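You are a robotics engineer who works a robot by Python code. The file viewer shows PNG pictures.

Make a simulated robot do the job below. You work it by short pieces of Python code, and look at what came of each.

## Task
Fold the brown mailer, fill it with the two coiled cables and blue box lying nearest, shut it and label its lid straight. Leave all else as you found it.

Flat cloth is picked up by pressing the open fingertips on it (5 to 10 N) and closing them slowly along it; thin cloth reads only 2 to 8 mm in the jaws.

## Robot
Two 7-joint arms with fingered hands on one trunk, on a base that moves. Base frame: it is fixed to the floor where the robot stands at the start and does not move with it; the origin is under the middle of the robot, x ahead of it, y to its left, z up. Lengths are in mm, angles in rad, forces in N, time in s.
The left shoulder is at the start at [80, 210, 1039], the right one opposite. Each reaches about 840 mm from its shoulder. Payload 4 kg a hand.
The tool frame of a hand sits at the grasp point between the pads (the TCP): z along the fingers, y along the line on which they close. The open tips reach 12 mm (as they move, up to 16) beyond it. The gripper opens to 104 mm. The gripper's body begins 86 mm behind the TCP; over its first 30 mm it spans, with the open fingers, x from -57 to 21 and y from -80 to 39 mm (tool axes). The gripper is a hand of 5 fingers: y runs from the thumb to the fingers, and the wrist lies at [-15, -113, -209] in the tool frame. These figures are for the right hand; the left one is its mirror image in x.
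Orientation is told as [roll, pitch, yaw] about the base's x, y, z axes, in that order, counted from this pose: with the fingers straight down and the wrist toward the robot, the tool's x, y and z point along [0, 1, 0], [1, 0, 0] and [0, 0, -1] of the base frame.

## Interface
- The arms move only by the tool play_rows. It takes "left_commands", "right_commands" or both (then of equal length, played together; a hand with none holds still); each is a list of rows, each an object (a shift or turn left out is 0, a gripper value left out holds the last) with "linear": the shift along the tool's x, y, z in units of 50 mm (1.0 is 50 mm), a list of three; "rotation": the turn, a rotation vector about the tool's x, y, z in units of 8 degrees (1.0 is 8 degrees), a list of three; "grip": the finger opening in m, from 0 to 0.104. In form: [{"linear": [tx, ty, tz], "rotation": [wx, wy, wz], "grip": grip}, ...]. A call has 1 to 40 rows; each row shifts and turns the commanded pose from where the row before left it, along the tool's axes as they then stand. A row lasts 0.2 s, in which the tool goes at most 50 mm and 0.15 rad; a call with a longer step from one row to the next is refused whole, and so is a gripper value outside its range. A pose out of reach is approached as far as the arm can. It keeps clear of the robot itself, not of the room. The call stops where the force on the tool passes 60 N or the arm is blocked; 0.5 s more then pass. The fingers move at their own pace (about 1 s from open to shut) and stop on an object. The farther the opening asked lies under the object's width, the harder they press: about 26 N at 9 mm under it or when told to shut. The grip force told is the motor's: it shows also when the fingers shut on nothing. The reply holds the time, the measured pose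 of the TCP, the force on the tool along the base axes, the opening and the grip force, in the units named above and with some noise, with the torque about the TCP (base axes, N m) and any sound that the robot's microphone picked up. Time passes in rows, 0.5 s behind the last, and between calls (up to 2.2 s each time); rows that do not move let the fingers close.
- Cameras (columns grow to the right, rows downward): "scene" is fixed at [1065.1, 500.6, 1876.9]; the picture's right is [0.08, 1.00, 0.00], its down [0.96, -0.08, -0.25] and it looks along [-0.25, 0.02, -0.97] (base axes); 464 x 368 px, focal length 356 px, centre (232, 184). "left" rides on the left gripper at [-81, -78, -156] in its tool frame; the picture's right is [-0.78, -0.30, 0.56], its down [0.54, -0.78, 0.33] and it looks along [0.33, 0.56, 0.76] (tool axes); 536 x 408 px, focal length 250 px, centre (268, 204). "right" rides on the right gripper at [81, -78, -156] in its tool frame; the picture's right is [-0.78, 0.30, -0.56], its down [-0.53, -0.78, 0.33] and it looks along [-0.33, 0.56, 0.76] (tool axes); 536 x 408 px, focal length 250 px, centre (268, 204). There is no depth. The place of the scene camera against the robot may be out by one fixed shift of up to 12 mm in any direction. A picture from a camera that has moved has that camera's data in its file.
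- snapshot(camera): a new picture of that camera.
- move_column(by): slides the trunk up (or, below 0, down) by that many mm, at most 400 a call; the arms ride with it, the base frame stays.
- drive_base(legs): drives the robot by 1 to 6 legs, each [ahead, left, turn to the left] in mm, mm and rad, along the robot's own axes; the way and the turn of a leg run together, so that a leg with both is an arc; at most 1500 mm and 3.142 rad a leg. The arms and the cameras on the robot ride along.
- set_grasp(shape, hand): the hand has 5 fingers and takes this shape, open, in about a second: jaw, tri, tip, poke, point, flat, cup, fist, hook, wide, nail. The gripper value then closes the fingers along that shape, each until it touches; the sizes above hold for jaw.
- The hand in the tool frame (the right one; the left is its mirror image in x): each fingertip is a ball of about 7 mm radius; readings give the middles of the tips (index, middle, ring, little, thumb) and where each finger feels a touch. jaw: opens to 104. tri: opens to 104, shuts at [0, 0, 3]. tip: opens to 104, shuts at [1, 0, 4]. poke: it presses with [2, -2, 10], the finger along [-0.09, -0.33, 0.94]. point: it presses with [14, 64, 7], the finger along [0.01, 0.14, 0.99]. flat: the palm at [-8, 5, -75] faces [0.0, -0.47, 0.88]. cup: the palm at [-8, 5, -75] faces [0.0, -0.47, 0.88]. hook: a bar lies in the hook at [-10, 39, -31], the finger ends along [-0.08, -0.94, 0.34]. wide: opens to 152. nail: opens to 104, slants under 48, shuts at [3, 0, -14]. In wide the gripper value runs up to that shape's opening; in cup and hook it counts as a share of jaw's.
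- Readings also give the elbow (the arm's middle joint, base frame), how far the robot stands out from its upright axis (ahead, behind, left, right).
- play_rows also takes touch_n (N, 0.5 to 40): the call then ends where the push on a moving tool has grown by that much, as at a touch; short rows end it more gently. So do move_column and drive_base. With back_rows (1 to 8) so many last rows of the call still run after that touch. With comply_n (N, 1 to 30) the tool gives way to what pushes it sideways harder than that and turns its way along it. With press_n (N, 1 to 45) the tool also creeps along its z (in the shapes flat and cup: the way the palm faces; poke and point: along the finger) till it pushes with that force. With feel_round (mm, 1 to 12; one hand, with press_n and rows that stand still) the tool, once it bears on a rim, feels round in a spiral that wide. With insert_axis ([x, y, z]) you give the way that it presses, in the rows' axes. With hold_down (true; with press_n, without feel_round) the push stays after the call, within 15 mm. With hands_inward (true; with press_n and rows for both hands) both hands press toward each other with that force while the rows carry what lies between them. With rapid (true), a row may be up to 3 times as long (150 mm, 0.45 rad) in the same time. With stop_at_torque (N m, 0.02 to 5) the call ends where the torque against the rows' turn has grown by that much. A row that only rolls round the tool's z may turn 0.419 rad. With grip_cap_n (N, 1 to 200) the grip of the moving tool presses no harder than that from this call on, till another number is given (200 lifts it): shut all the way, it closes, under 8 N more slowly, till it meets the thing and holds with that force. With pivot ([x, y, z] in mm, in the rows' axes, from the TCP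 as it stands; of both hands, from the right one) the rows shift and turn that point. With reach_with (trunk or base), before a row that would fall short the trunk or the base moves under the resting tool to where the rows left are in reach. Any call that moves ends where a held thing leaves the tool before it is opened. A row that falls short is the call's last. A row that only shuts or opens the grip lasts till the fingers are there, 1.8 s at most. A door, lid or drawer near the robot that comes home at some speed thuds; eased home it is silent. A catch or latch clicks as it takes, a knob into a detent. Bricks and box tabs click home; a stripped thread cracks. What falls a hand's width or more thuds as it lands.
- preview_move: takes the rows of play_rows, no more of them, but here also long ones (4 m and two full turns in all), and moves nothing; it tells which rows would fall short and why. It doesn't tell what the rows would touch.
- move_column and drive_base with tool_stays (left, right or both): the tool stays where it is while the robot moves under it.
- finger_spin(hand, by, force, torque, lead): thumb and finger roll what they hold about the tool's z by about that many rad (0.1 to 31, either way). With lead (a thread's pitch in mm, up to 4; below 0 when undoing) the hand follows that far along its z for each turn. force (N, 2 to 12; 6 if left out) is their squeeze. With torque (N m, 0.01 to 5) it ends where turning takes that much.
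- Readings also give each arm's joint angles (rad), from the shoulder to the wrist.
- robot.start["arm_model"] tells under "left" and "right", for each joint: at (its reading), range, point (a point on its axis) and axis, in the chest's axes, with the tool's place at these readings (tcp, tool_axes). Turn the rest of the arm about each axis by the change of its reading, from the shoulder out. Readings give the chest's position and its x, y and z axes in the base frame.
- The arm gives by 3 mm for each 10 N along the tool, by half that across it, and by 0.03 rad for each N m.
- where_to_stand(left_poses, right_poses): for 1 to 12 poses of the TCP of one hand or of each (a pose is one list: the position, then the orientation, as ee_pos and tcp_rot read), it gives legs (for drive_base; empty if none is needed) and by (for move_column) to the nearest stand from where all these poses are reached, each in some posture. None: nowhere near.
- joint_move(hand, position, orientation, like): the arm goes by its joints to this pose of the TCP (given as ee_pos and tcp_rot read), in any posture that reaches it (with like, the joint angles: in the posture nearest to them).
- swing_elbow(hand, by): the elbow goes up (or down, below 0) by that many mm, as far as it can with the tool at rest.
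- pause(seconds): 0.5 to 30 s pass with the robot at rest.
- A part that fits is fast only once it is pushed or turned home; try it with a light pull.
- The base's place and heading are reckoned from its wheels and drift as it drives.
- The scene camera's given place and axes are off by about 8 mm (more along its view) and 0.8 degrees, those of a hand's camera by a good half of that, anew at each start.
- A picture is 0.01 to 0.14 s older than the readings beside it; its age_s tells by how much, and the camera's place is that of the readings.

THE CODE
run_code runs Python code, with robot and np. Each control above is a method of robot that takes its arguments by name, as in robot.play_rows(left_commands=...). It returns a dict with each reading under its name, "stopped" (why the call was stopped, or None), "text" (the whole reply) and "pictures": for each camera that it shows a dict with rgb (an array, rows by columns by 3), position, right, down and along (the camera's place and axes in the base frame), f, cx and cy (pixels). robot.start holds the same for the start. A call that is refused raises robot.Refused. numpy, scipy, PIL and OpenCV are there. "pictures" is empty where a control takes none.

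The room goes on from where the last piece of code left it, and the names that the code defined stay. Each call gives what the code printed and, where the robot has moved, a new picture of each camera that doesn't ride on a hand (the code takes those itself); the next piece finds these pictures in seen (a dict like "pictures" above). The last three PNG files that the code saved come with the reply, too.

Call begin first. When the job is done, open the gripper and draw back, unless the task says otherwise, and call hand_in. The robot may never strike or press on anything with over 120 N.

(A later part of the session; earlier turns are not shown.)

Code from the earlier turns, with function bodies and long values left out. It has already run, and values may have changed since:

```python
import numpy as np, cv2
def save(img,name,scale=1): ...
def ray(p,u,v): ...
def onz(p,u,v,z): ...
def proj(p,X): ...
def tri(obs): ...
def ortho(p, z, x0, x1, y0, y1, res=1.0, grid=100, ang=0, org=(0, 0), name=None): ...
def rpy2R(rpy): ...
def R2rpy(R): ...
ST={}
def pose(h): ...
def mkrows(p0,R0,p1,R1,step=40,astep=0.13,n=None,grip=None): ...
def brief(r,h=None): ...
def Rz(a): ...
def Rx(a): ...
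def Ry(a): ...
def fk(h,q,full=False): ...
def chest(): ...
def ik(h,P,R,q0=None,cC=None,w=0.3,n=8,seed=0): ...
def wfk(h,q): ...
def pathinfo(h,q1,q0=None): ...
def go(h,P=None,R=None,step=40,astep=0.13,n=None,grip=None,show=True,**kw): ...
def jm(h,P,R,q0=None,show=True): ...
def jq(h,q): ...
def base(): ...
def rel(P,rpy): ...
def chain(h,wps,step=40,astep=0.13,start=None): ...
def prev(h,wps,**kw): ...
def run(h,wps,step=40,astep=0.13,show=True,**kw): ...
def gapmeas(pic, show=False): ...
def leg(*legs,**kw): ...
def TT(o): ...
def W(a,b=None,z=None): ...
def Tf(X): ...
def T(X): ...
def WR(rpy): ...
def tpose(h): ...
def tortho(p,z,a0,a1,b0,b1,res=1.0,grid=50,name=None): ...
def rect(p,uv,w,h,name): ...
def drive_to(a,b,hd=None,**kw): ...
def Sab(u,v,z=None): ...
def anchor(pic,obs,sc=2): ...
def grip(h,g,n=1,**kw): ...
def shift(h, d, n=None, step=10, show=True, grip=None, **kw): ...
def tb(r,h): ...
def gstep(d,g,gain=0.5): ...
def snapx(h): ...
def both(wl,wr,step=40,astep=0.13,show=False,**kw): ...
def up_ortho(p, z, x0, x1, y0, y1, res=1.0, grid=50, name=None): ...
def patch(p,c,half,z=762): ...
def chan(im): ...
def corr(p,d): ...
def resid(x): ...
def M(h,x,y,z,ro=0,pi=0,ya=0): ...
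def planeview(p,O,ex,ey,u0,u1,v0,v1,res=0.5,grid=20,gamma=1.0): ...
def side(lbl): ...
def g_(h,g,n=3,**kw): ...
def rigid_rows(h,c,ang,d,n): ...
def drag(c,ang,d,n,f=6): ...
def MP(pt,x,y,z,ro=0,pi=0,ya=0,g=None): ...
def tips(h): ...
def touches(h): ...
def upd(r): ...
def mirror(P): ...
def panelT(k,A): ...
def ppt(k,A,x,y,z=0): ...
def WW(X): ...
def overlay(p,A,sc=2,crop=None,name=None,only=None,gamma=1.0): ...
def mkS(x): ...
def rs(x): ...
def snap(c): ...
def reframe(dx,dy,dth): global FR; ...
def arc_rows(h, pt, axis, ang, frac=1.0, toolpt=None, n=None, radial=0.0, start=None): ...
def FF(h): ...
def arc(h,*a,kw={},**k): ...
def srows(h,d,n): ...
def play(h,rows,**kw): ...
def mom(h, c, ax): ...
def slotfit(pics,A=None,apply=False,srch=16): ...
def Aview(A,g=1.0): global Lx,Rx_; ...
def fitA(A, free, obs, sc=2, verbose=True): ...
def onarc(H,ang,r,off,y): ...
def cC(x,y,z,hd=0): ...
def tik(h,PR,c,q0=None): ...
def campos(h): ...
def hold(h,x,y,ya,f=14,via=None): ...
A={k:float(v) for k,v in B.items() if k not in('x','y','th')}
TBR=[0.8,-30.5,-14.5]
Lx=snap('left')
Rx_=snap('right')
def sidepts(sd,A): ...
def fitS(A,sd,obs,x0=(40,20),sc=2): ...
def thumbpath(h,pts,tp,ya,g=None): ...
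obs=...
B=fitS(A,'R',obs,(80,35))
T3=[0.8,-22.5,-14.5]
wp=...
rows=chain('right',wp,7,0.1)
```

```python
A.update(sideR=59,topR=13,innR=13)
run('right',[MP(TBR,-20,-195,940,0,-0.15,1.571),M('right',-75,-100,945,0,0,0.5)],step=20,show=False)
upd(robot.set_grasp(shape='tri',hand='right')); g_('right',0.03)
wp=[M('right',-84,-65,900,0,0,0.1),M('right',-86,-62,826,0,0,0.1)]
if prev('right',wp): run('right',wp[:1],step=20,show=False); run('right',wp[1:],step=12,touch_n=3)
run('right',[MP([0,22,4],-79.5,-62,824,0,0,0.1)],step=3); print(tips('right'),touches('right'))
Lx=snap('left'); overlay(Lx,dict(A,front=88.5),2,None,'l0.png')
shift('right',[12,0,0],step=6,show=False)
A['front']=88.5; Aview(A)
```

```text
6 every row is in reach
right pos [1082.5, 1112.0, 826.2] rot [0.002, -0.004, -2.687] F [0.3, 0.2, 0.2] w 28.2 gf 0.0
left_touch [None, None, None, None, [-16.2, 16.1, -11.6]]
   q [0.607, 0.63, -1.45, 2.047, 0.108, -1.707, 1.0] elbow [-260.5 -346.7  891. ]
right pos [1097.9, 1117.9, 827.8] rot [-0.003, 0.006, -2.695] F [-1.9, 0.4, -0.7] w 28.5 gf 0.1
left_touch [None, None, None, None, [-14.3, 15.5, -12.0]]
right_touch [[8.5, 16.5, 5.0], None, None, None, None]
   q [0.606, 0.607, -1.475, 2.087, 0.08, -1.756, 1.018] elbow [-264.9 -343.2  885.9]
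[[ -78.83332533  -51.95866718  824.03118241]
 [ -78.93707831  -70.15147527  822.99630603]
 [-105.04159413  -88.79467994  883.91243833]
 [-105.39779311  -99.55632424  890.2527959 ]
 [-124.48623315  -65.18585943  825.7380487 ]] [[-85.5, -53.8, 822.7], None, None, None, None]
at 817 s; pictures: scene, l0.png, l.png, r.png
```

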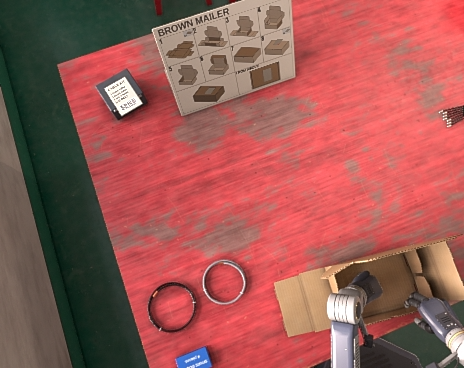

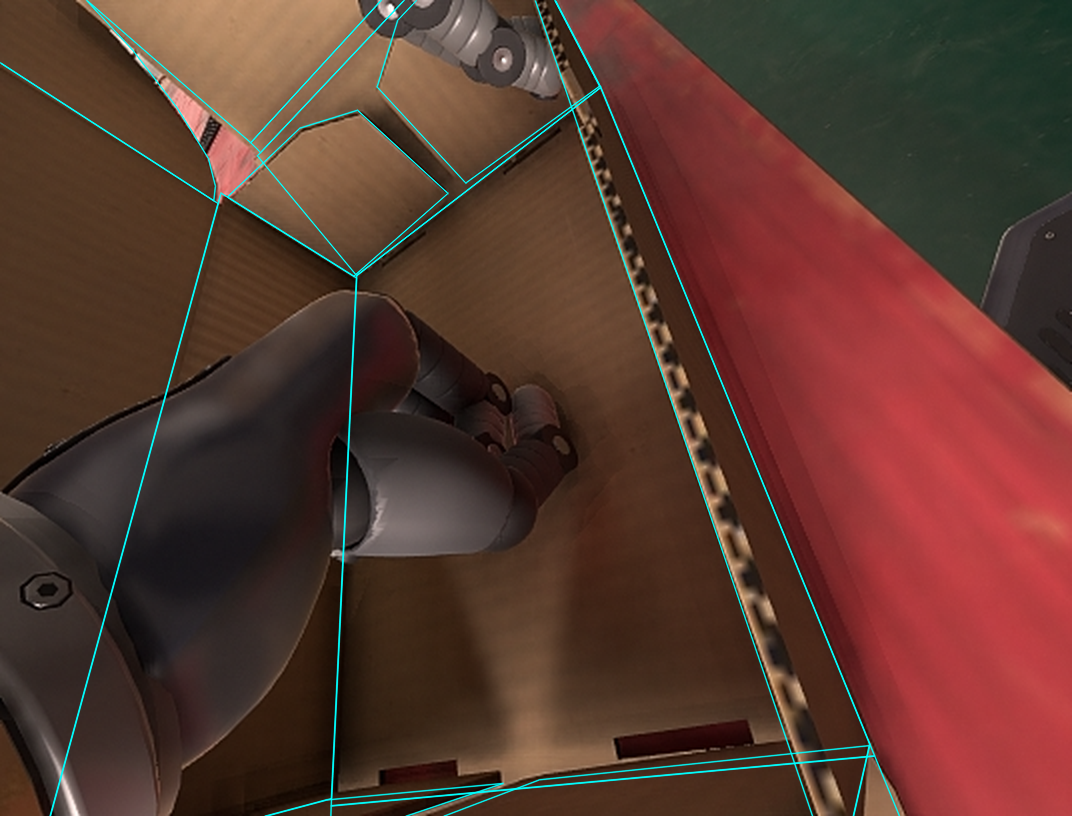

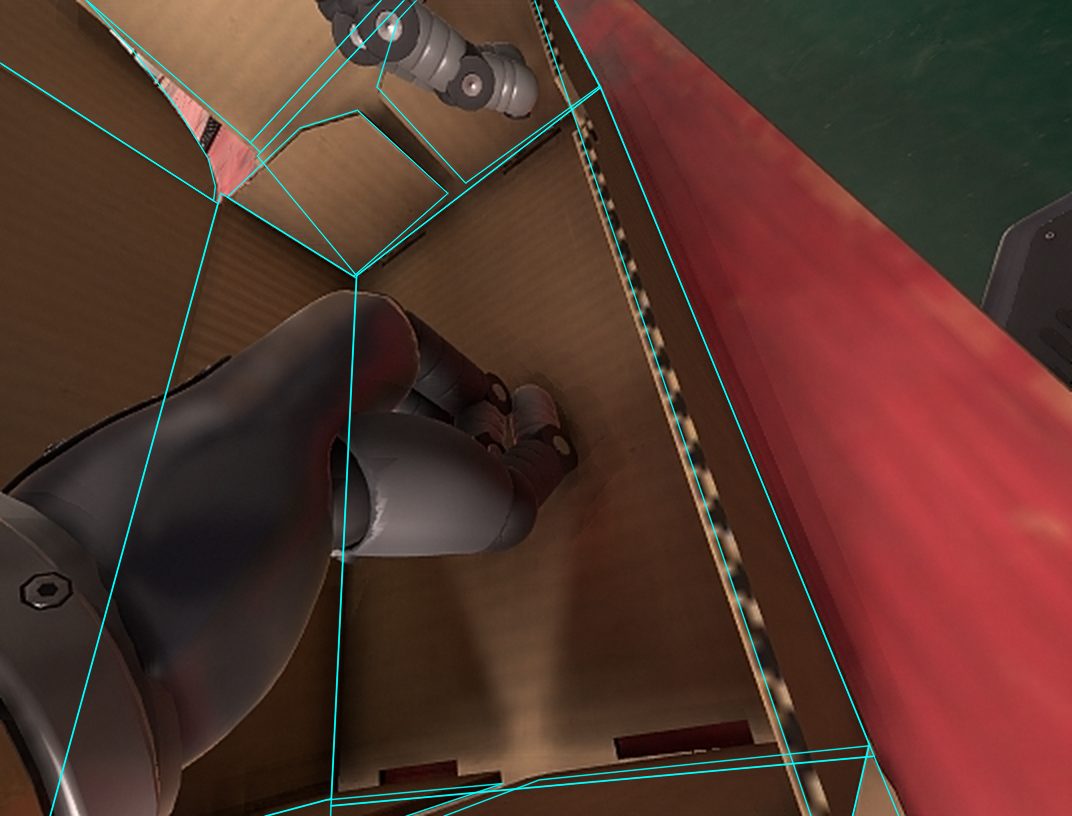

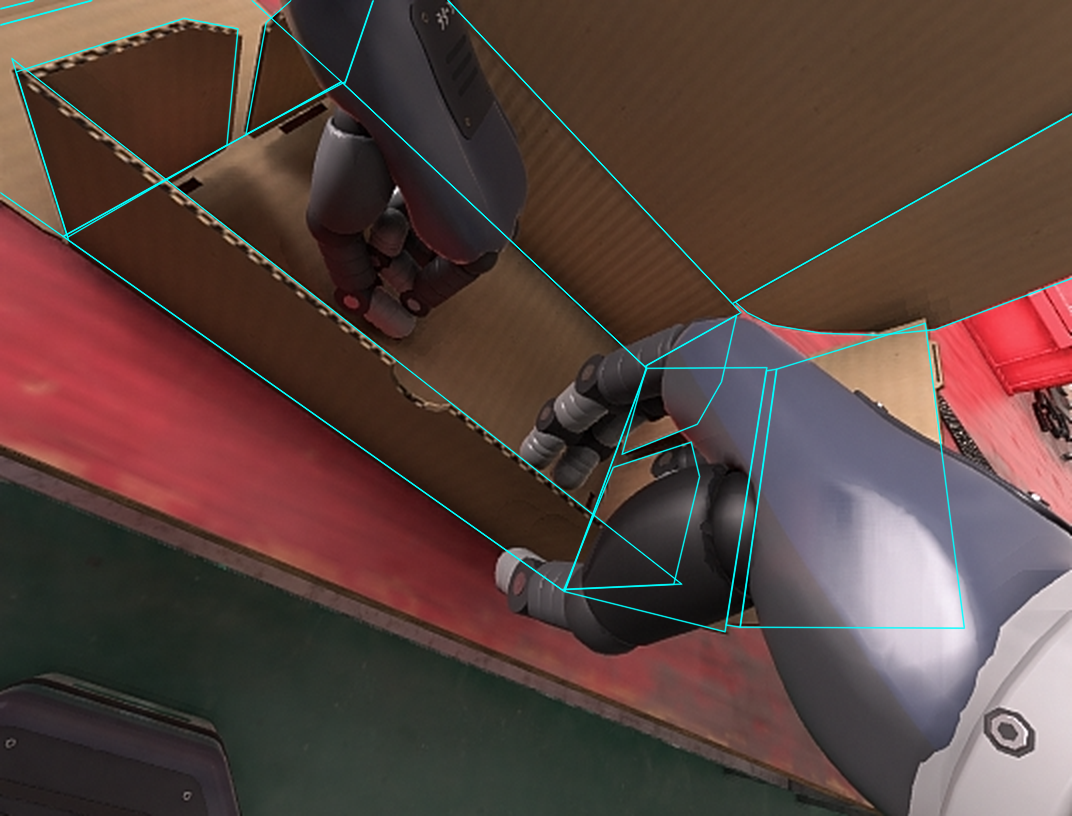

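```python
def jawpose(sd,f,t=None,pitch=None,g=None,x=-10):
    # f,t: (u,z) of the finger balls and the thumb ball ; u = inward from the side wall
    s=-1 if sd=='R' else 1; f=np.array(f,float)
    if t is not None:
        t=np.array(t,float); d=f-t; g=np.linalg.norm(d)-14.5; pitch=-np.arctan2(d[1],d[0])
    R=WR([0,pitch,-s*1.571]); P=W(x,s*(128-f[0]),f[1])-R@np.array([0,g/2+7,4])
    return (P,R,float(np.clip(g,0,104))/1000)
def jawrows(h,wps,step=6):
    p,R=pose(h); g0=ST[h+'_grip_width']/1000; last=g0; rows=[]
    for P,R1,g in wps:
        rr=mkrows(p,R,P,R1,step,0.08)
        for i,row in enumerate(rr):
            gi=g0+(g-g0)*(i+1)/len(rr); row.pop('grip',None)
            if abs(gi-last)>=0.0032: row['grip']=float(np.clip(gi,0,0.104)); last=gi
        rows+=rr; p,R,g0=P,R1,g
    return rows
def fball(th,r=52):
    a=np.radians(th); H=np.array([6*np.sin(a/2),839+6*np.cos(a/2)]); return H+r*np.array([np.sin(a),np.cos(a)])+8*np.array([-np.cos(a),np.sin(a)])
run('right',[M('right',-88,-62,900,0,0,0.1),M('right',-70,-110,960,0,-0.1,0.8),M('right',-30,-230,950,0,-0.3,1.4)],step=20,show=False)
upd(robot.set_grasp(shape='jaw',hand='right'))
wp=[jawpose('R',(-62,935),pitch=-0.35,g=100),jawpose('R',(-58,898),pitch=-0.35,g=100)]
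if prev('right',wp): run('right',wp,step=15)
print(tips('right')); Aview(A)
```

```text
3 every row is in reach
right pos [950.0, 1254.9, 885.1] rot [-0.001, -0.349, -1.216] F [0.0, 0.3, 0.4] w 95.7 gf 0.1
left_touch [None, None, None, None, [-14.5, 15.6, -12.1]]
   q [0.97, 0.862, -0.803, 1.285, 1.642, -1.782, -1.318] elbow [-275.5 -419.9  932. ]
[[ -15.65974778 -189.04484405  901.06632058]
 [   1.53847611 -188.27409578  901.67216051]
 [  17.63865828 -190.00033585  904.45500609]
 [  33.13427297 -197.2414312   921.51233482]
 [  -9.35260905 -296.13707148  863.48141901]]
at 824 s; pictures: scene, l.png, r.png
```

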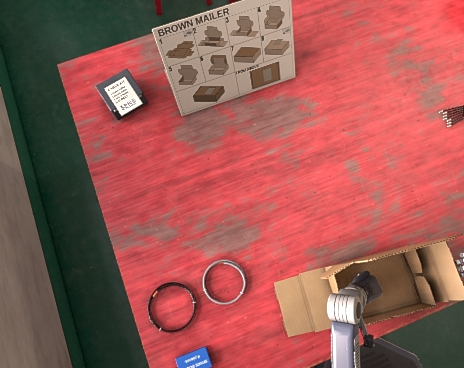

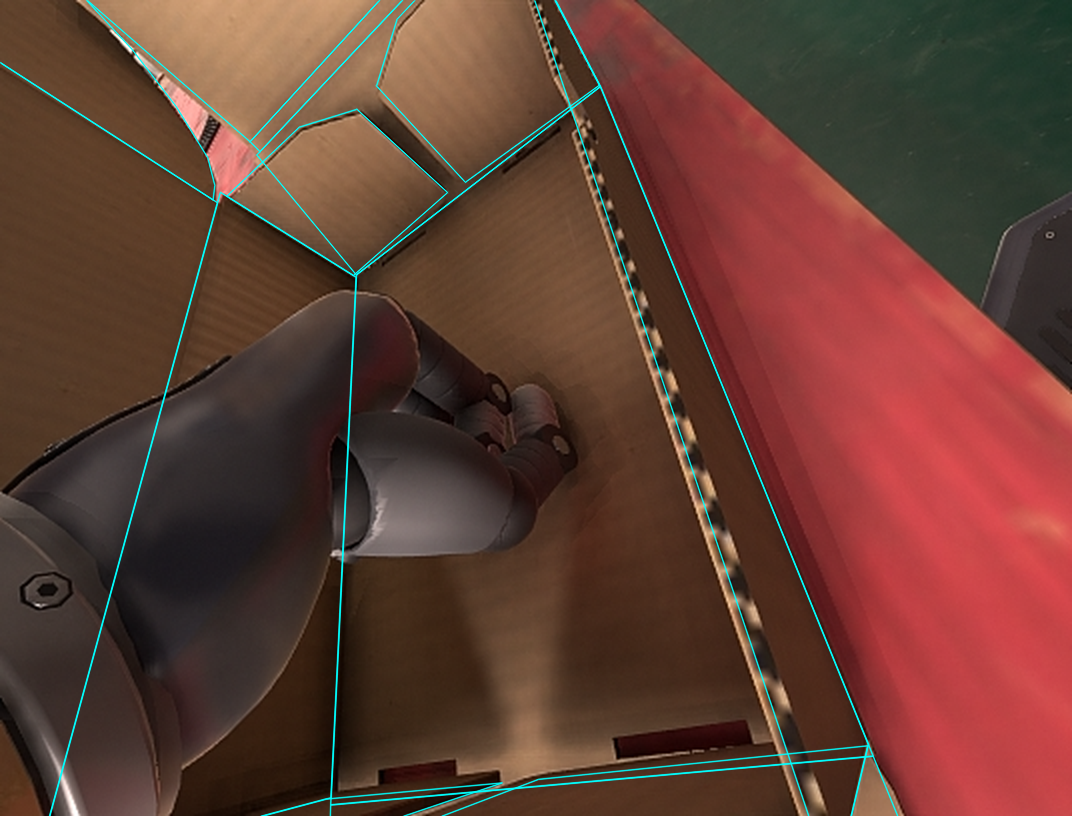

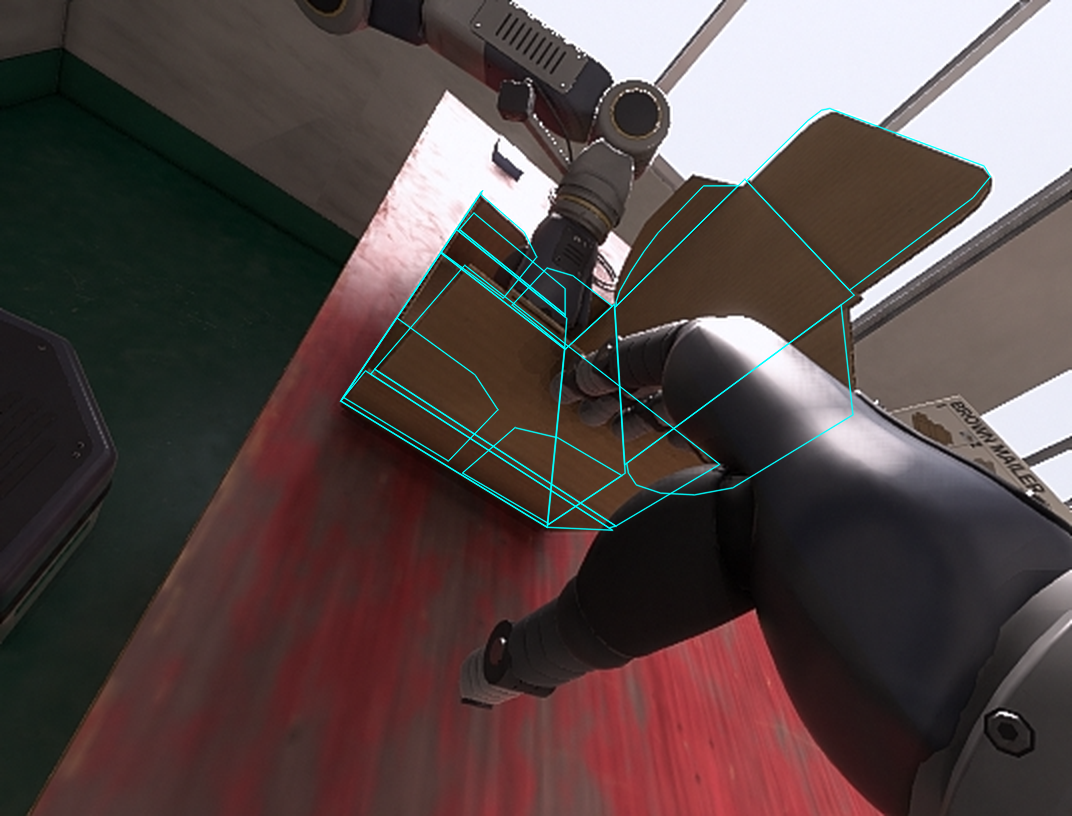

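```python
wp=[jawpose('R',(-30,899),pitch=-0.37,g=100),jawpose('R',(-3,898),pitch=-0.4,g=100),jawpose('R',(22,890),pitch=-0.43,g=92),jawpose('R',fball(62),t=(-32,836)),jawpose('R',fball(80),t=(-11,827))]
print([np.round(fball(t),1) for t in(62,80,90,100,120,140,160,180)],[w[2] for w in wp])
rows=jawrows('right',wp,6); print(len(rows),robot.preview_move(right_commands=rows)['text'][:100])
r=play('right',rows+[{}]*2,grip_cap_n=25); print(tips('right'))
A.update(sideR=89,topR=40,innR=40); Aview(A)
```

```text
[array([ 45.2, 875.6]), array([ 53.7, 860.5]), array([ 56.2, 851.2]), array([ 57.2, 841.7]), array([ 54.2, 822.9]), array([ 45.2, 806.4]), array([ 31.2, 793.9]), array([ 14., 787.])] [0.1, 0.1, 0.092, 0.072315237460683, 0.05834045381384692]
27 every row is in reach
right fingertips at the last pose, as now bent (base frame): [[1021.0, 1080.0,
right T [  -9.4 -106.7  846.1] [ 0.    -0.477  1.573] F [-0.3 -1.4  2. ] w 60.9 gf 0.1 touch [None, [-9.8, 36.2, 12.1], None, None, None]
    tips [[-15.7, -71.5, 859.4], [-9.0, -139.7, 825.2]] touches [None, [0.3, -69.0, 852.0], None, None, None] other F [-0.4  1.8 13.3]
[[-1.56587750e+01 -7.14895121e+01  8.59362087e+02]
 [ 8.40608954e-01 -7.11569172e+01  8.60305332e+02]
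 [ 1.86453307e+01 -7.35656689e+01  8.62419521e+02]
 [ 3.25526643e+01 -7.73201467e+01  8.74310693e+02]
 [-9.02596984e+00 -1.39718957e+02  8.25219904e+02]]
at 830 s; pictures: scene, l.png, r.png
```

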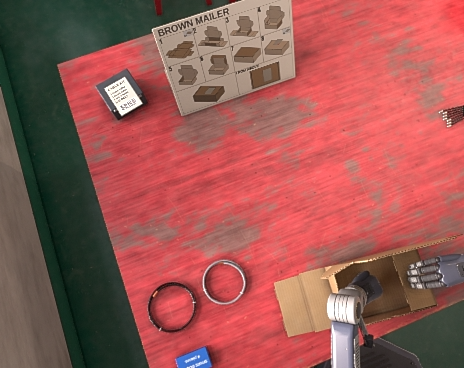

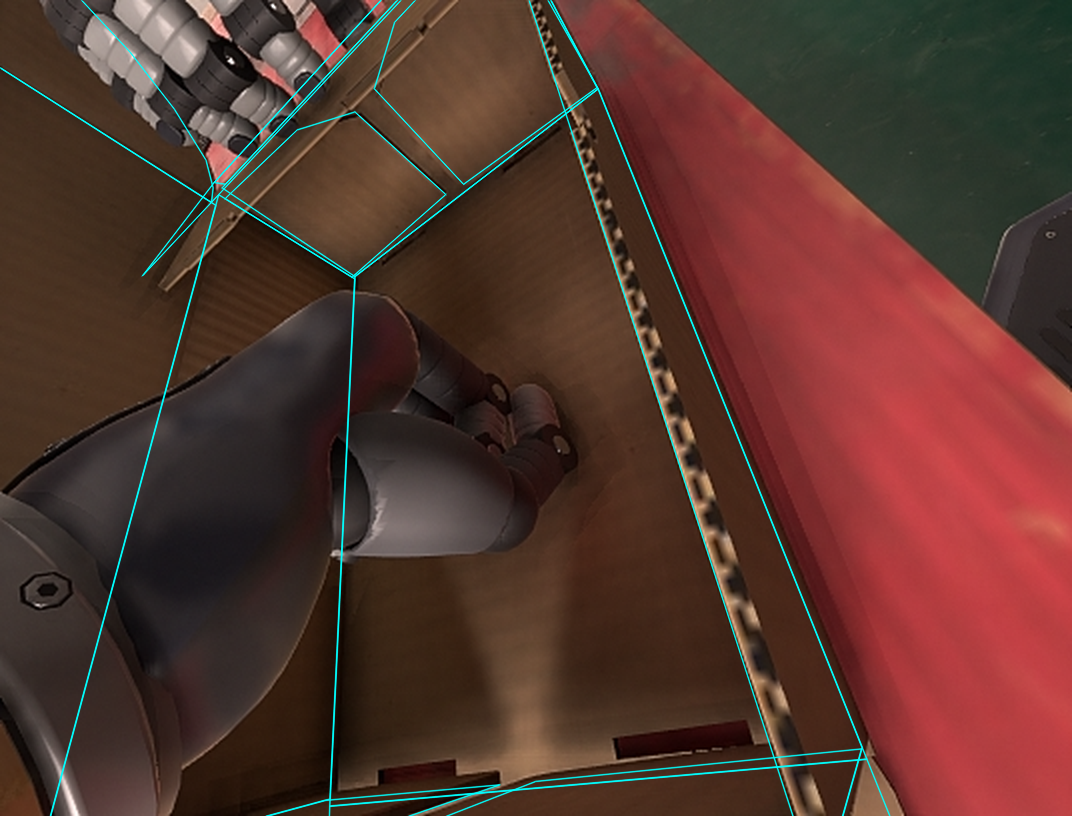

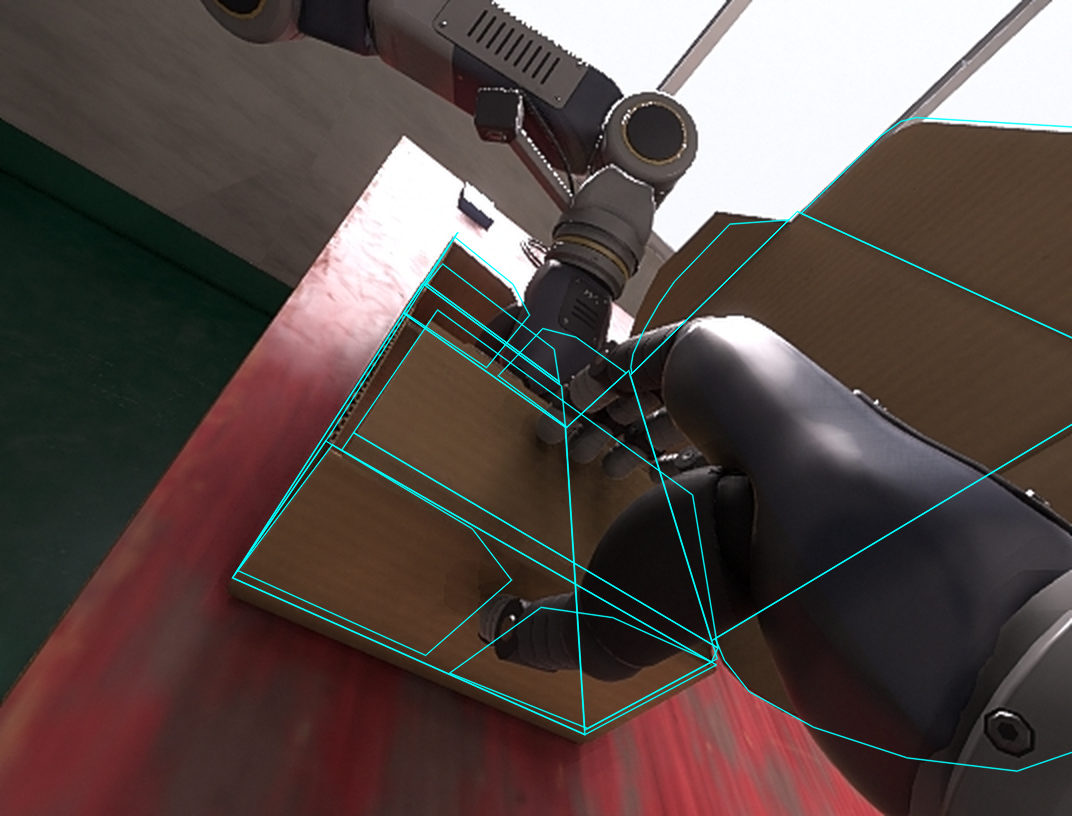

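```python
wp=[jawpose('R',fball(92),t=(-9,825)),jawpose('R',fball(105),t=(-8.5,820)),jawpose('R',fball(120),t=(-8.5,812)),jawpose('R',fball(135),t=(-8.5,804))]
rows=jawrows('right',wp,4); print(len(rows),[round(w[2],3) for w in wp],robot.preview_move(right_commands=rows)['text'][:30])
r=play('right',rows+[{}]*2); print(np.round(tips('right'),1))
A.update(sideR=90,topR=68,innR=68); Aview(A)
```

```text
11 [0.055, 0.053, 0.049, 0.042] every row is in reach
right fi
right T [  -9.4 -109.   813.3] [-0.002 -0.102  1.573] F [-0.8 -1.8  4. ] w 41.4 gf 2.2 touch [[6.0, 23.3, 7.3], None, [-28.2, 20.7, 3.7], None, [-0.5, -21.8, 3.6]]
    tips [[-15.4, -80.6, 812.8], [-9.8, -136.7, 806.9]] touches [[-15.4, -85.1, 808.4], None, [18.8, -88.0, 811.8], None, [-8.8, -130.3, 807.5]] other F [-0.7  2.1 13.4]
[[ -15.4  -80.6  812.8]
 [   1.6  -79.   812.5]
 [  17.8  -84.3  815.9]
 [  33.4  -83.2  828.3]
 [  -9.8 -136.7  806.9]]
at 833 s; pictures: scene, l.png, r.png
```

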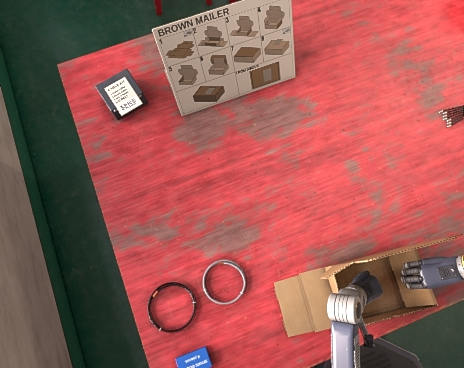

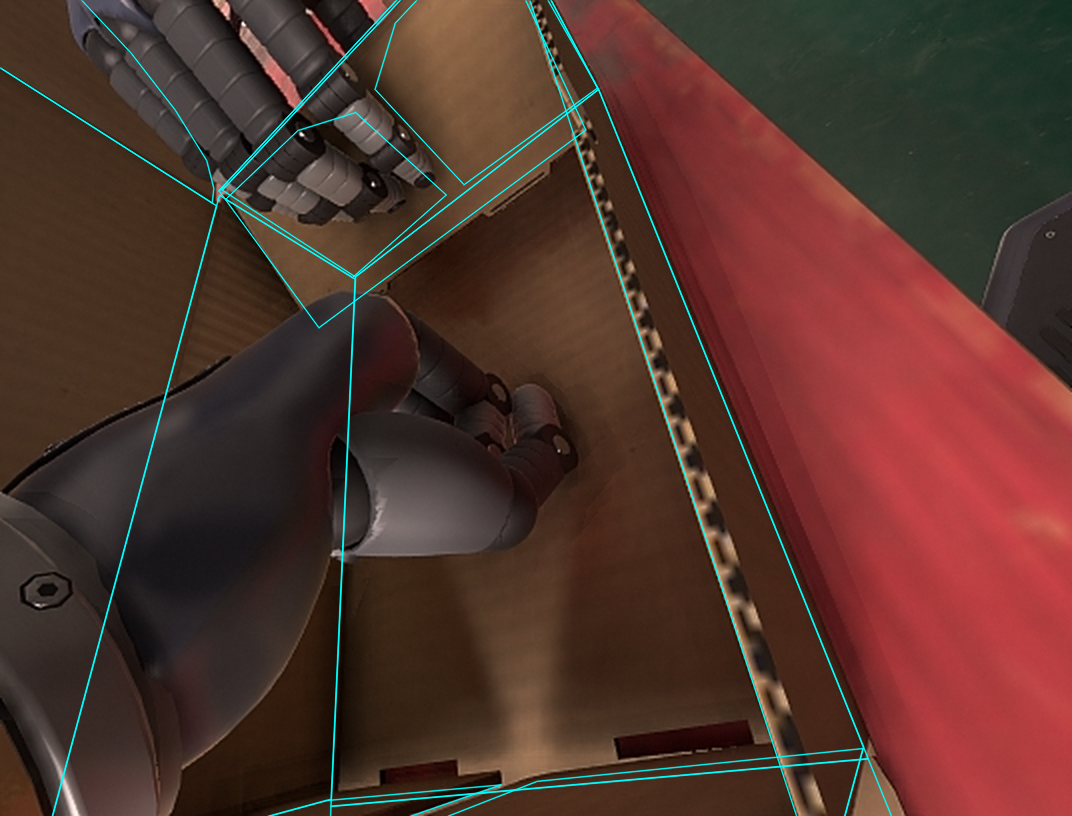

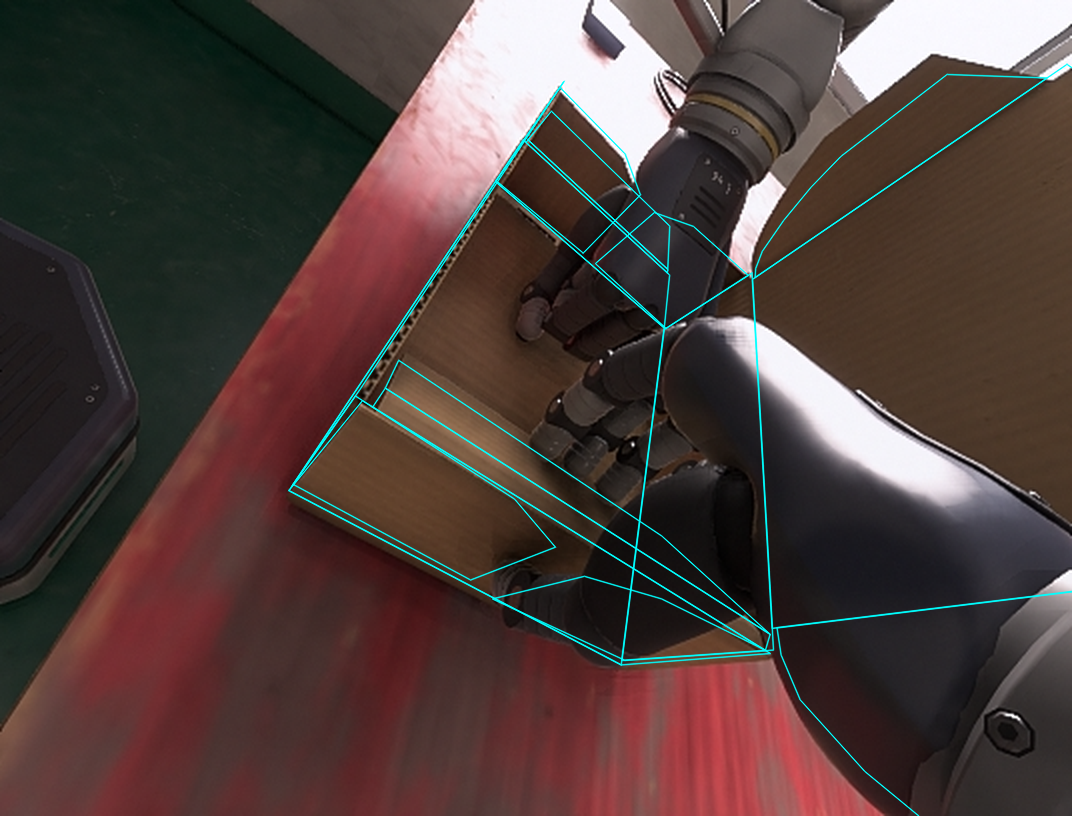

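```python
wp=[jawpose('R',fball(150),t=(-8.5,797)),jawpose('R',fball(165),t=(-8.5,791)),jawpose('R',fball(180),t=(-8.5,788))]
rows=jawrows('right',wp,4); print(len(rows),[round(w[2],3) for w in wp],robot.preview_move(right_commands=rows)['text'][:30])
r=play('right',rows+[{}]*2); print(np.round(tips('right'),1)); print([k for k in r if 'sound' in k or 'hear' in k],[l for l in r['text'].split('\n') if 'click' in l])
r=play('right',[{'grip':0.0}]*4); print(np.round(tips('right'),1))
A.update(sideR=90,topR=90,innR=90); Aview(A)
```

```text
8 [0.033, 0.021, 0.008] every row is in reach
right fi
right T [ -10.5 -119.8  795.1] [-0.004  0.029  1.568] F [ 1.2  4.  11. ] w 27.2 gf 19.8 touch [[5.2, 15.8, 3.8], [-11.3, 17.0, 4.5], [-28.7, 15.0, 2.5], None, [0.1, -10.5, 1.8]]
    tips [[-16.2, -99.0, 791.5], [-10.4, -135.2, 794.5]] touches [[-15.6, -104.2, 790.8], [0.9, -103.0, 790.2], [18.3, -105.0, 792.3], None, [-10.6, -130.4, 793.6]] other F [-0.6  0.6 13.7]
[[-1.620e+01 -9.900e+01  7.915e+02]
 [ 8.000e-01 -9.910e+01  7.905e+02]
 [ 1.780e+01 -9.960e+01  7.947e+02]
 [ 3.240e+01 -1.003e+02  8.063e+02]
 [-1.040e+01 -1.352e+02  7.945e+02]]
[] []
right T [  -9.  -121.7  794.9] [-0.004  0.029  1.568] F [0.7 3.  9.7] w 25.4 gf 24.9 touch [[6.0, 14.9, 4.0], [-10.9, 16.2, 5.0], [-26.5, 13.8, 2.1], None, [0.4, -9.6, 1.3]]
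    tips [[-14.5, -102.4, 790.6], [-8.7, -135.8, 794.5]] touches [[-15.0, -106.9, 790.4], [1.9, -105.7, 789.5], [17.5, -108.0, 792.5], None, [-9.5, -131.3, 793.9]] other F [-1.5  1.6 13.4]
[[ -14.5 -102.4  790.6]
 [   2.3 -101.8  791. ]
 [  17.8 -102.3  794.9]
 [  33.9 -102.2  806.1]
 [  -8.7 -135.8  794.5]]
at 836 s; pictures: scene, l.png, r.png
```

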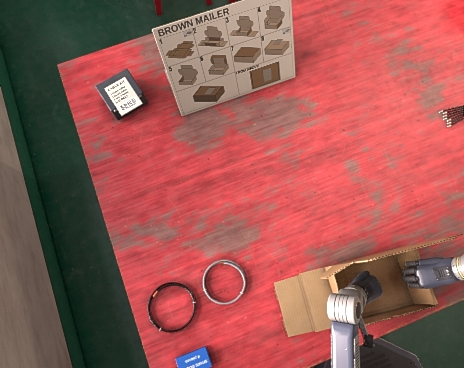

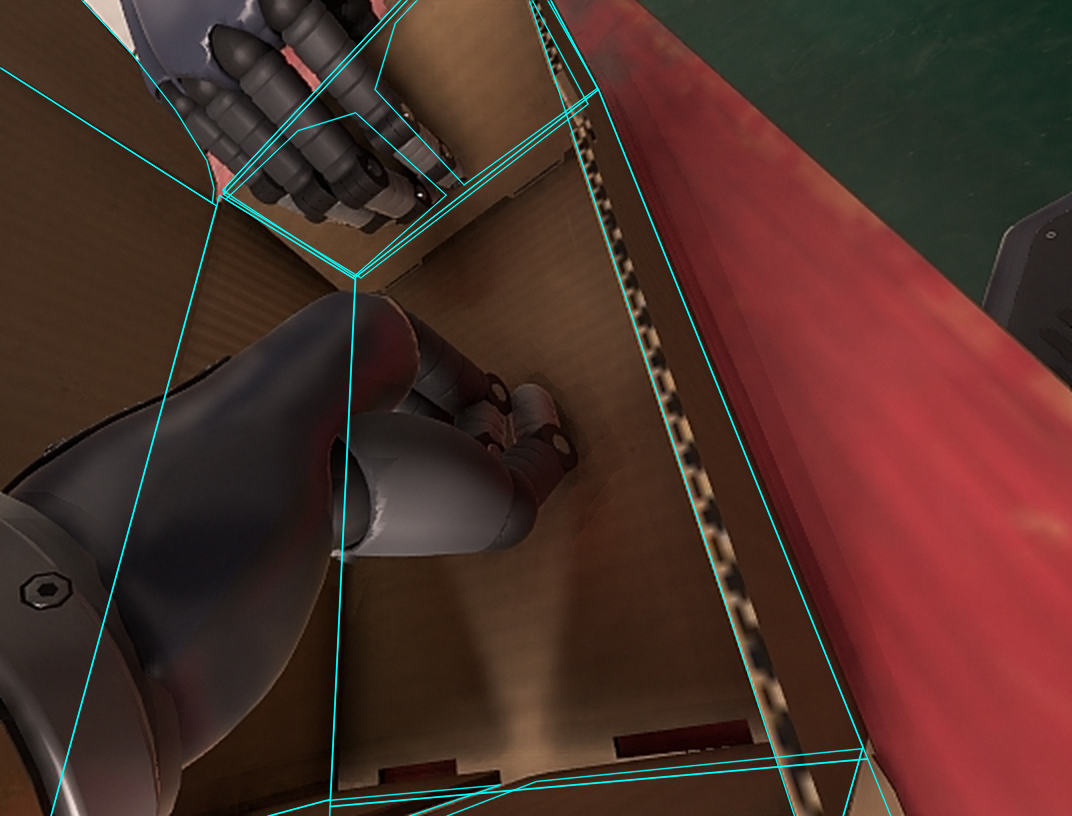

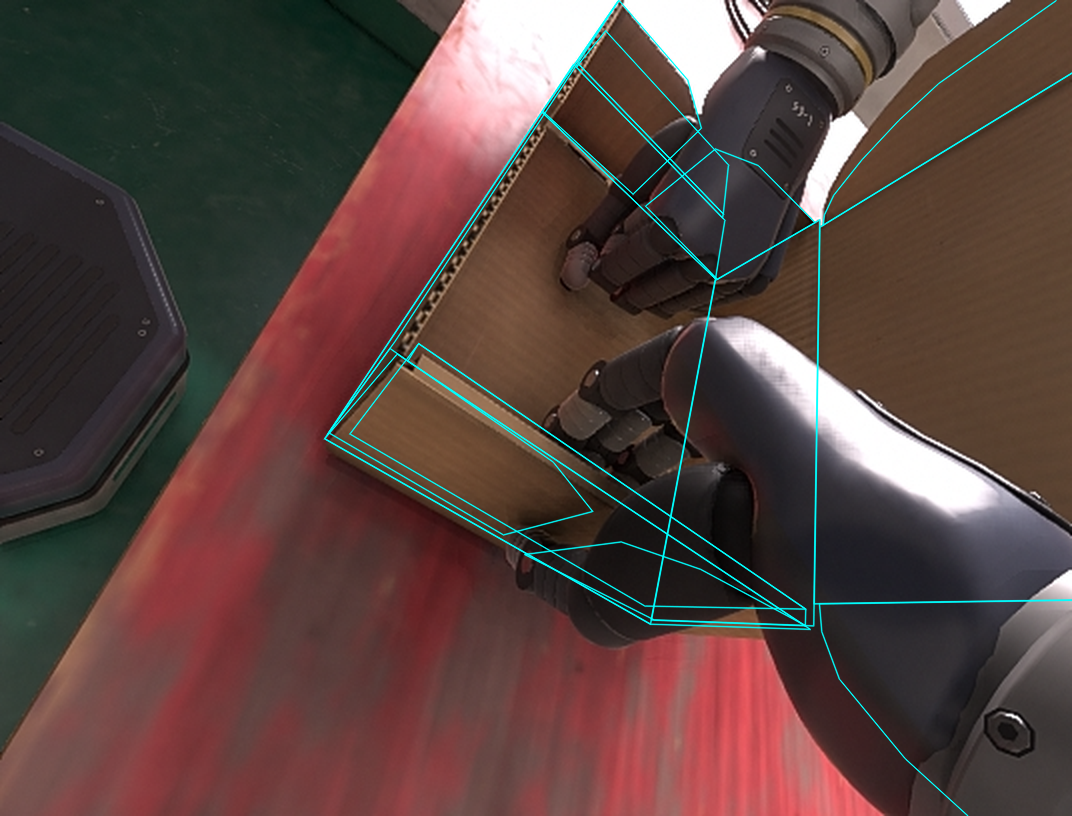

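```python
for i in range(3):
    r=play('right',srows('right',[0,-1.0,2.0],1)+[{}]*2)
    if r['right_grip_width']<14: break
print(r['text'][:1200])
Aview(A)
```

```text
right T [  -9.  -122.   795.3] [-0.002  0.031  1.568] F [1.9 5.4 7.6] w 25.3 gf 24.8 touch [[6.4, 16.0, 3.9], [-10.5, 16.0, 4.5], [-27.5, 14.5, 0.5], None, [0.4, -9.0, 0.4]]
    tips [[-14.5, -102.7, 791.0], [-8.7, -136.1, 794.9]] touches [[-15.4, -106.1, 790.9], [1.5, -106.2, 790.3], [18.5, -107.6, 794.4], None, [-9.5, -131.0, 795.2]] other F [-1.5  1.2 14.5]
right T [ -10.3 -122.6  795. ] [-0.002  0.03   1.572] F [2.6 5.6 4.2] w 24.9 gf 25.0 touch [[5.8, 15.9, 4.8], [-11.5, 16.5, 4.9], [-27.3, 15.6, 1.1], None, [-0.6, -8.6, 1.4]]
    tips [[-16.0, -102.1, 791.3], [-9.9, -136.7, 794.6]] touches [[-16.1, -106.8, 789.7], [1.2, -106.2, 789.6], [17.0, -107.0, 793.5], None, [-9.7, -131.2, 793.9]] other F [-1.4  0.3 13.4]
right T [ -12.9 -124.3  796.8] [0.002 0.031 1.574] F [ 0.4  5.7 -0.3] w 24.5 gf 25.1 touch [[5.6, 15.8, 5.0], [-10.6, 16.2, 4.3], [-27.1, 14.9, 1.2], None, [-0.3, -9.2, 0.7]]
    tips [[-17.9, -104.6, 793.4], [-12.4, -138.4, 796.4]] touches [[-18.5, -108.7, 791.3], [-2.3, -108.2, 792.0], [14.2, -109.4, 795.1], None, [-12.6, -133.5, 796.4]] other F [-2.  -0.6 13.4]
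clock: 838.4
left_ee_pos: [1047.7, 988.7, 750.0]
left_tcp_rot: [-0.004, -0.014, 2.091]
left_force: [1.7, 1.3, 13.4]
left_mean force: [0.95, 1.48, 13.34]
left_still pressing with: 14
left_ft_torque: [0.24, -0.08, 0.01]
left_grip_width: 96.0
left_grip_force: 0.2
left_shape: fist
left_fingertips: [[-5.6, -4.1, -58.7], [10.7, -7.6, -57.4], [25.5, -9.5, -61.7], [37.6, -9.1, -66.8], [-18.8, 19.1, -21.2]]
left_touch: [-, -, -, -, [-15.0, 17.3, -12.7]]
left_joint angles: [0.183, 0.641, -0.56, 1.199, 0.93, -1.478, -1.14]
left_elbow: [1382.9, 908.9, 888.4]
right_ee_pos: [994.2, 1144.2, 796.8]
right_tcp_rot: [0.002, 0.031, -1.215]
right_force: [1.6, -5.5, -0.3]
right_mean force: [1.5, -5.92, 0.28]
right_ft_torque: [-0.19, -0.1, 0.06]
right_grip_width: 24.5
right_grip_force: 25.1
right_shape: jaw
right_fingertips: [[5.0, 19.8, 2.8], [-10.8, 19.8, 2.2], [-27.1, 20.1, -1.0], [-42.9, 19.3, -11.6], [-0.4, -14.1, 0.8]]
right_touch: [[5.6, 15.8, 5.0], [-10.6, 16.2, 4.3], [-27.1, 14.9, 1.2], -, [-0.3, -9.2, 0.7]]
right_joint angles: [0.71, 0.796, -1.049, 1.422, 1.23, -1.515, -1.03]
right_elbow: [1124.0, 1460.2, 917.4]
right joints allow a turn about the tool's z of: [2.443, -2.269]
trunk travel left
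at 838 s; pictures: scene, l.png, r.png
```

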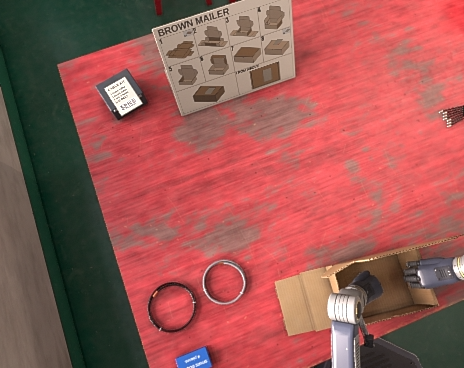

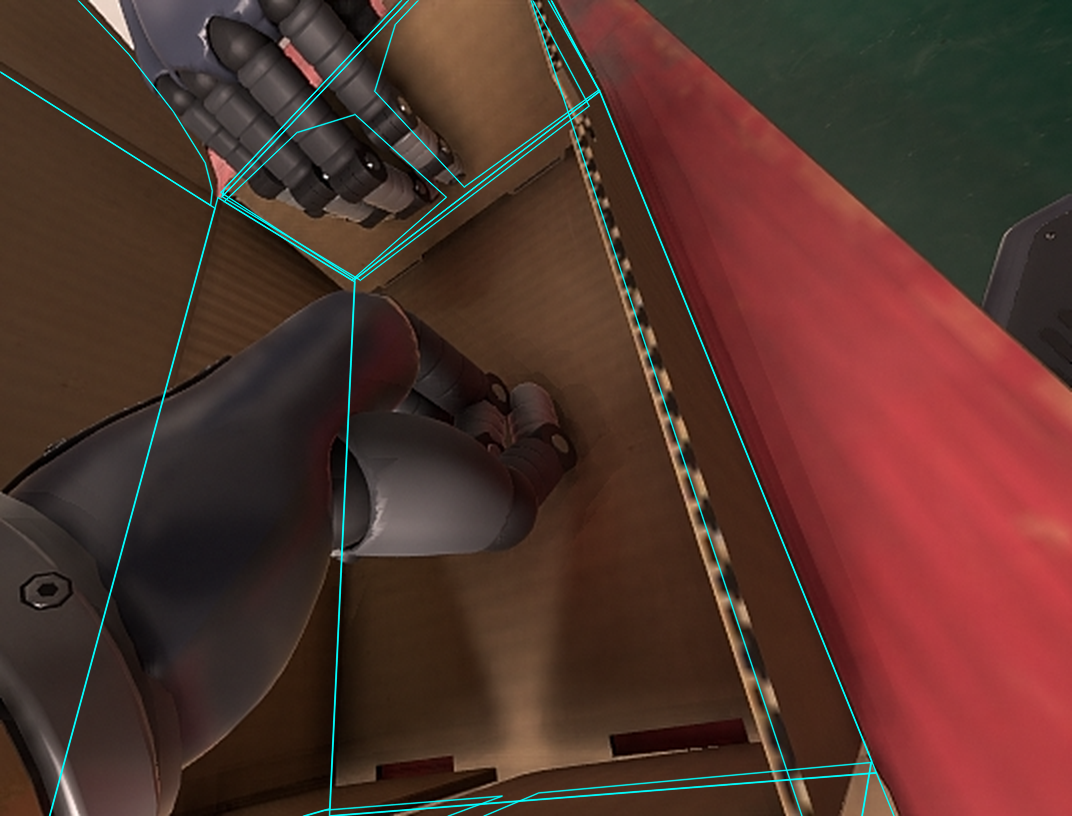

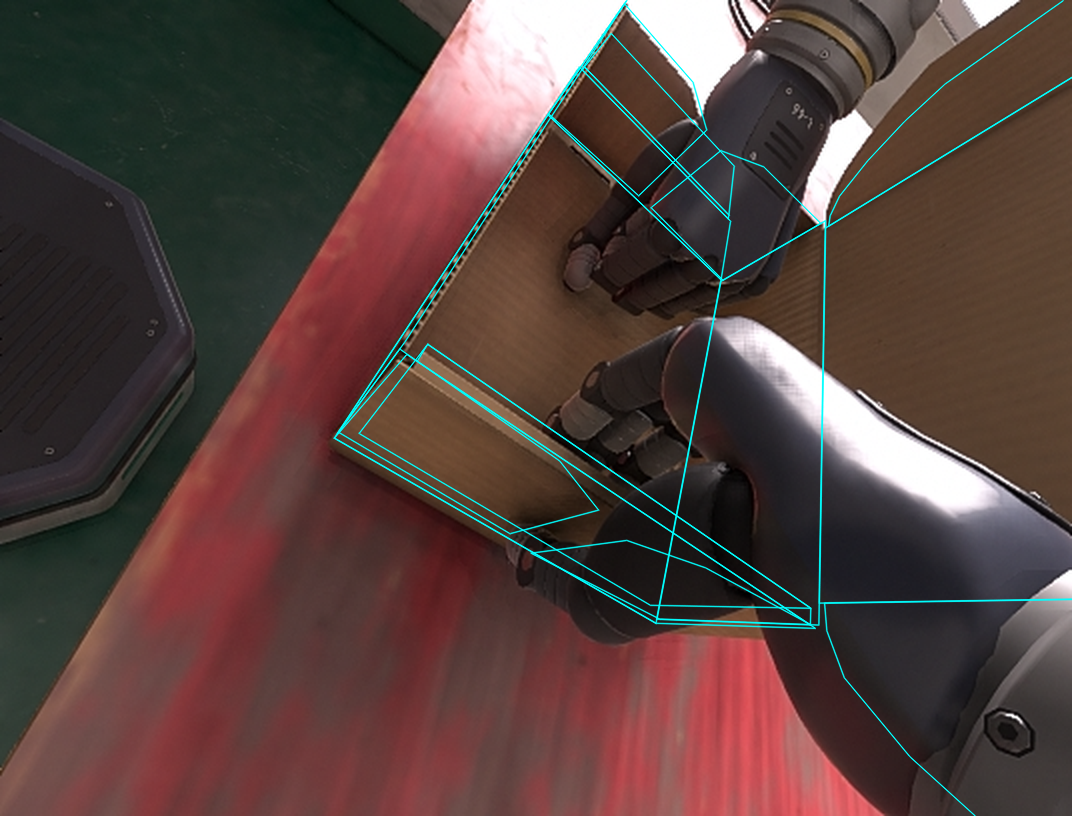

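```python
overlay(Lx,None,6,(160,310,50,160),'l.png',gamma=0.65); overlay(Rx_,None,6,(160,320,150,280),'r.png',gamma=0.65);
print(campos('left'),campos('right'))
for uv in [(356,291),(388,289),(423,262),(513,196),(562,160),(470,221)]:
    print(uv,T(onz(Lx,uv[0]/2,uv[1]/2,762)))
```

```text
[-102.   105.8  905.2] [ -93.4 -197.7  955.3]
(356, 291) [  83.5 -117.5  762. ]
(388, 289) [  56.  -100.3  762. ]
(423, 262) [  29.1 -101.5  762. ]
(513, 196) [ -30.8 -101.9  762. ]
(562, 160) [ -58.9 -102.1  762. ]
(470, 221) [  -4.2 -106.2  762. ]
at 838 s; pictures: l.png, r.png
```

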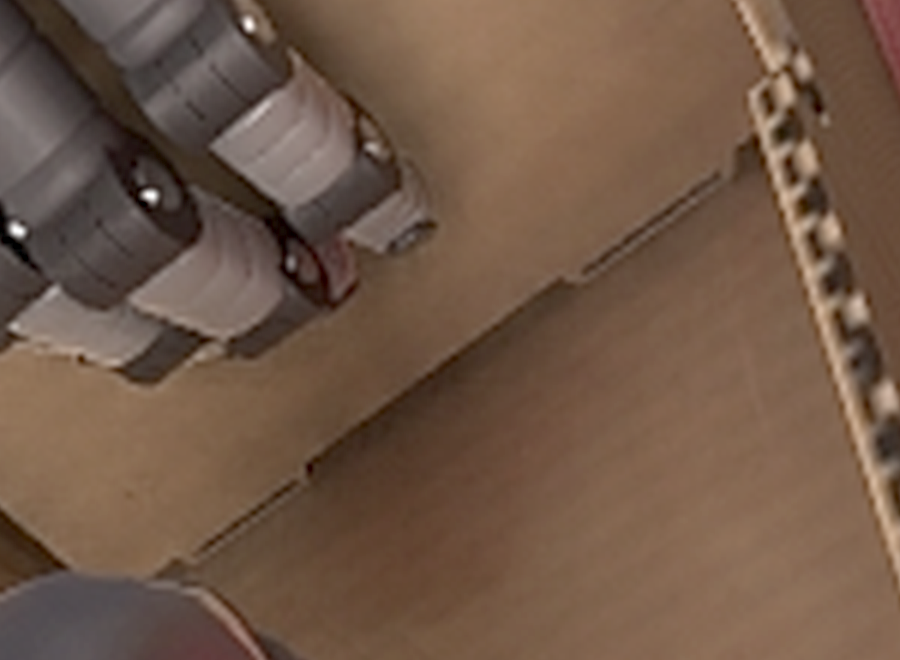

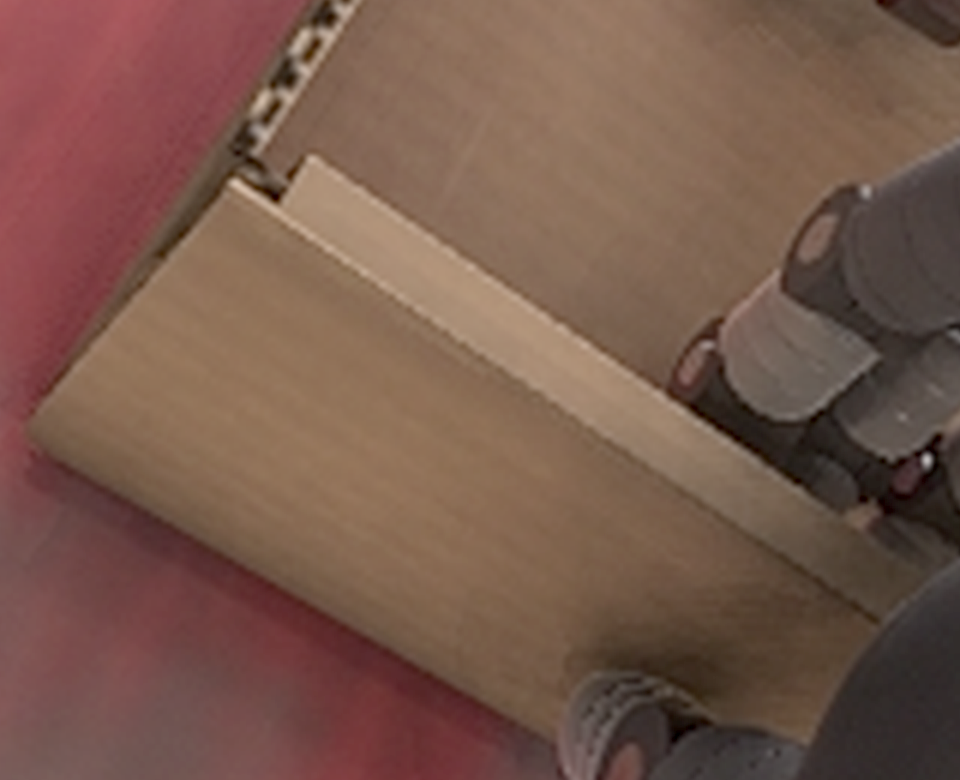

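```python
for uv in [(211.7,176.2),(207.2,184.2),(198.5,180.3),(165,221),(306,254),(310,243)]:
    print(uv,T(onz(Rx_,*uv,840)))
t=tips('right')[4]
for i in range(3):
    rows=arc_rows('right',(0,t[1],t[2]),(1,0,0),4.5,frac=1.0,n=2)
    r=play('right',rows+[{}]*2)
    if r['right_grip_width']<14: break
Aview(A)
```

```text
(211.7, 176.2) [ -81.9 -124.8  840. ]
(207.2, 184.2) [ -81.7 -130.1  840. ]
(198.5, 180.3) [ -86.2 -131.   840. ]
(165, 221) [ -88.7 -156.9  840. ]
(306, 254) [ -13.7 -132.5  840. ]
(310, 243) [ -13.  -124.7  840. ]
right T [ -11.6 -126.5  794.7] [ 0.006 -0.04   1.571] F [1.1 3.5 0.3] w 21.2 gf 25.2 touch [[6.1, 12.8, 4.1], [-11.3, 12.9, 2.3], [-27.2, 11.5, 0.2], None, [0.6, -6.9, 2.2]]
    tips [[-18.1, -109.1, 792.9], [-11.4, -137.8, 793.7]] touches [[-17.7, -113.5, 791.2], [-0.3, -113.5, 792.8], [15.6, -115.0, 794.8], None, [-12.2, -133.3, 792.2]] other F [-1.4 -1.1 13.3]
right T [  -8.8 -128.3  796.7] [-0.002 -0.114  1.567] F [ 0.4 -3.6 -0.6] w 13.8 gf 25.2 touch [[8.0, 7.2, 3.8], [-10.5, 6.5, 1.4], None, [-42.9, 8.7, -13.3], [1.4, -3.6, 2.6]]
    tips [[-17.3, -117.2, 795.0], [-9.6, -136.9, 794.5]] touches [[-16.8, -120.7, 793.7], [1.7, -121.8, 796.1], None, [34.1, -121.4, 811.0], [-10.2, -131.6, 793.7]] other F [-1.  -1.2 14.9]
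at 841 s; pictures: scene, l.png, r.png
```

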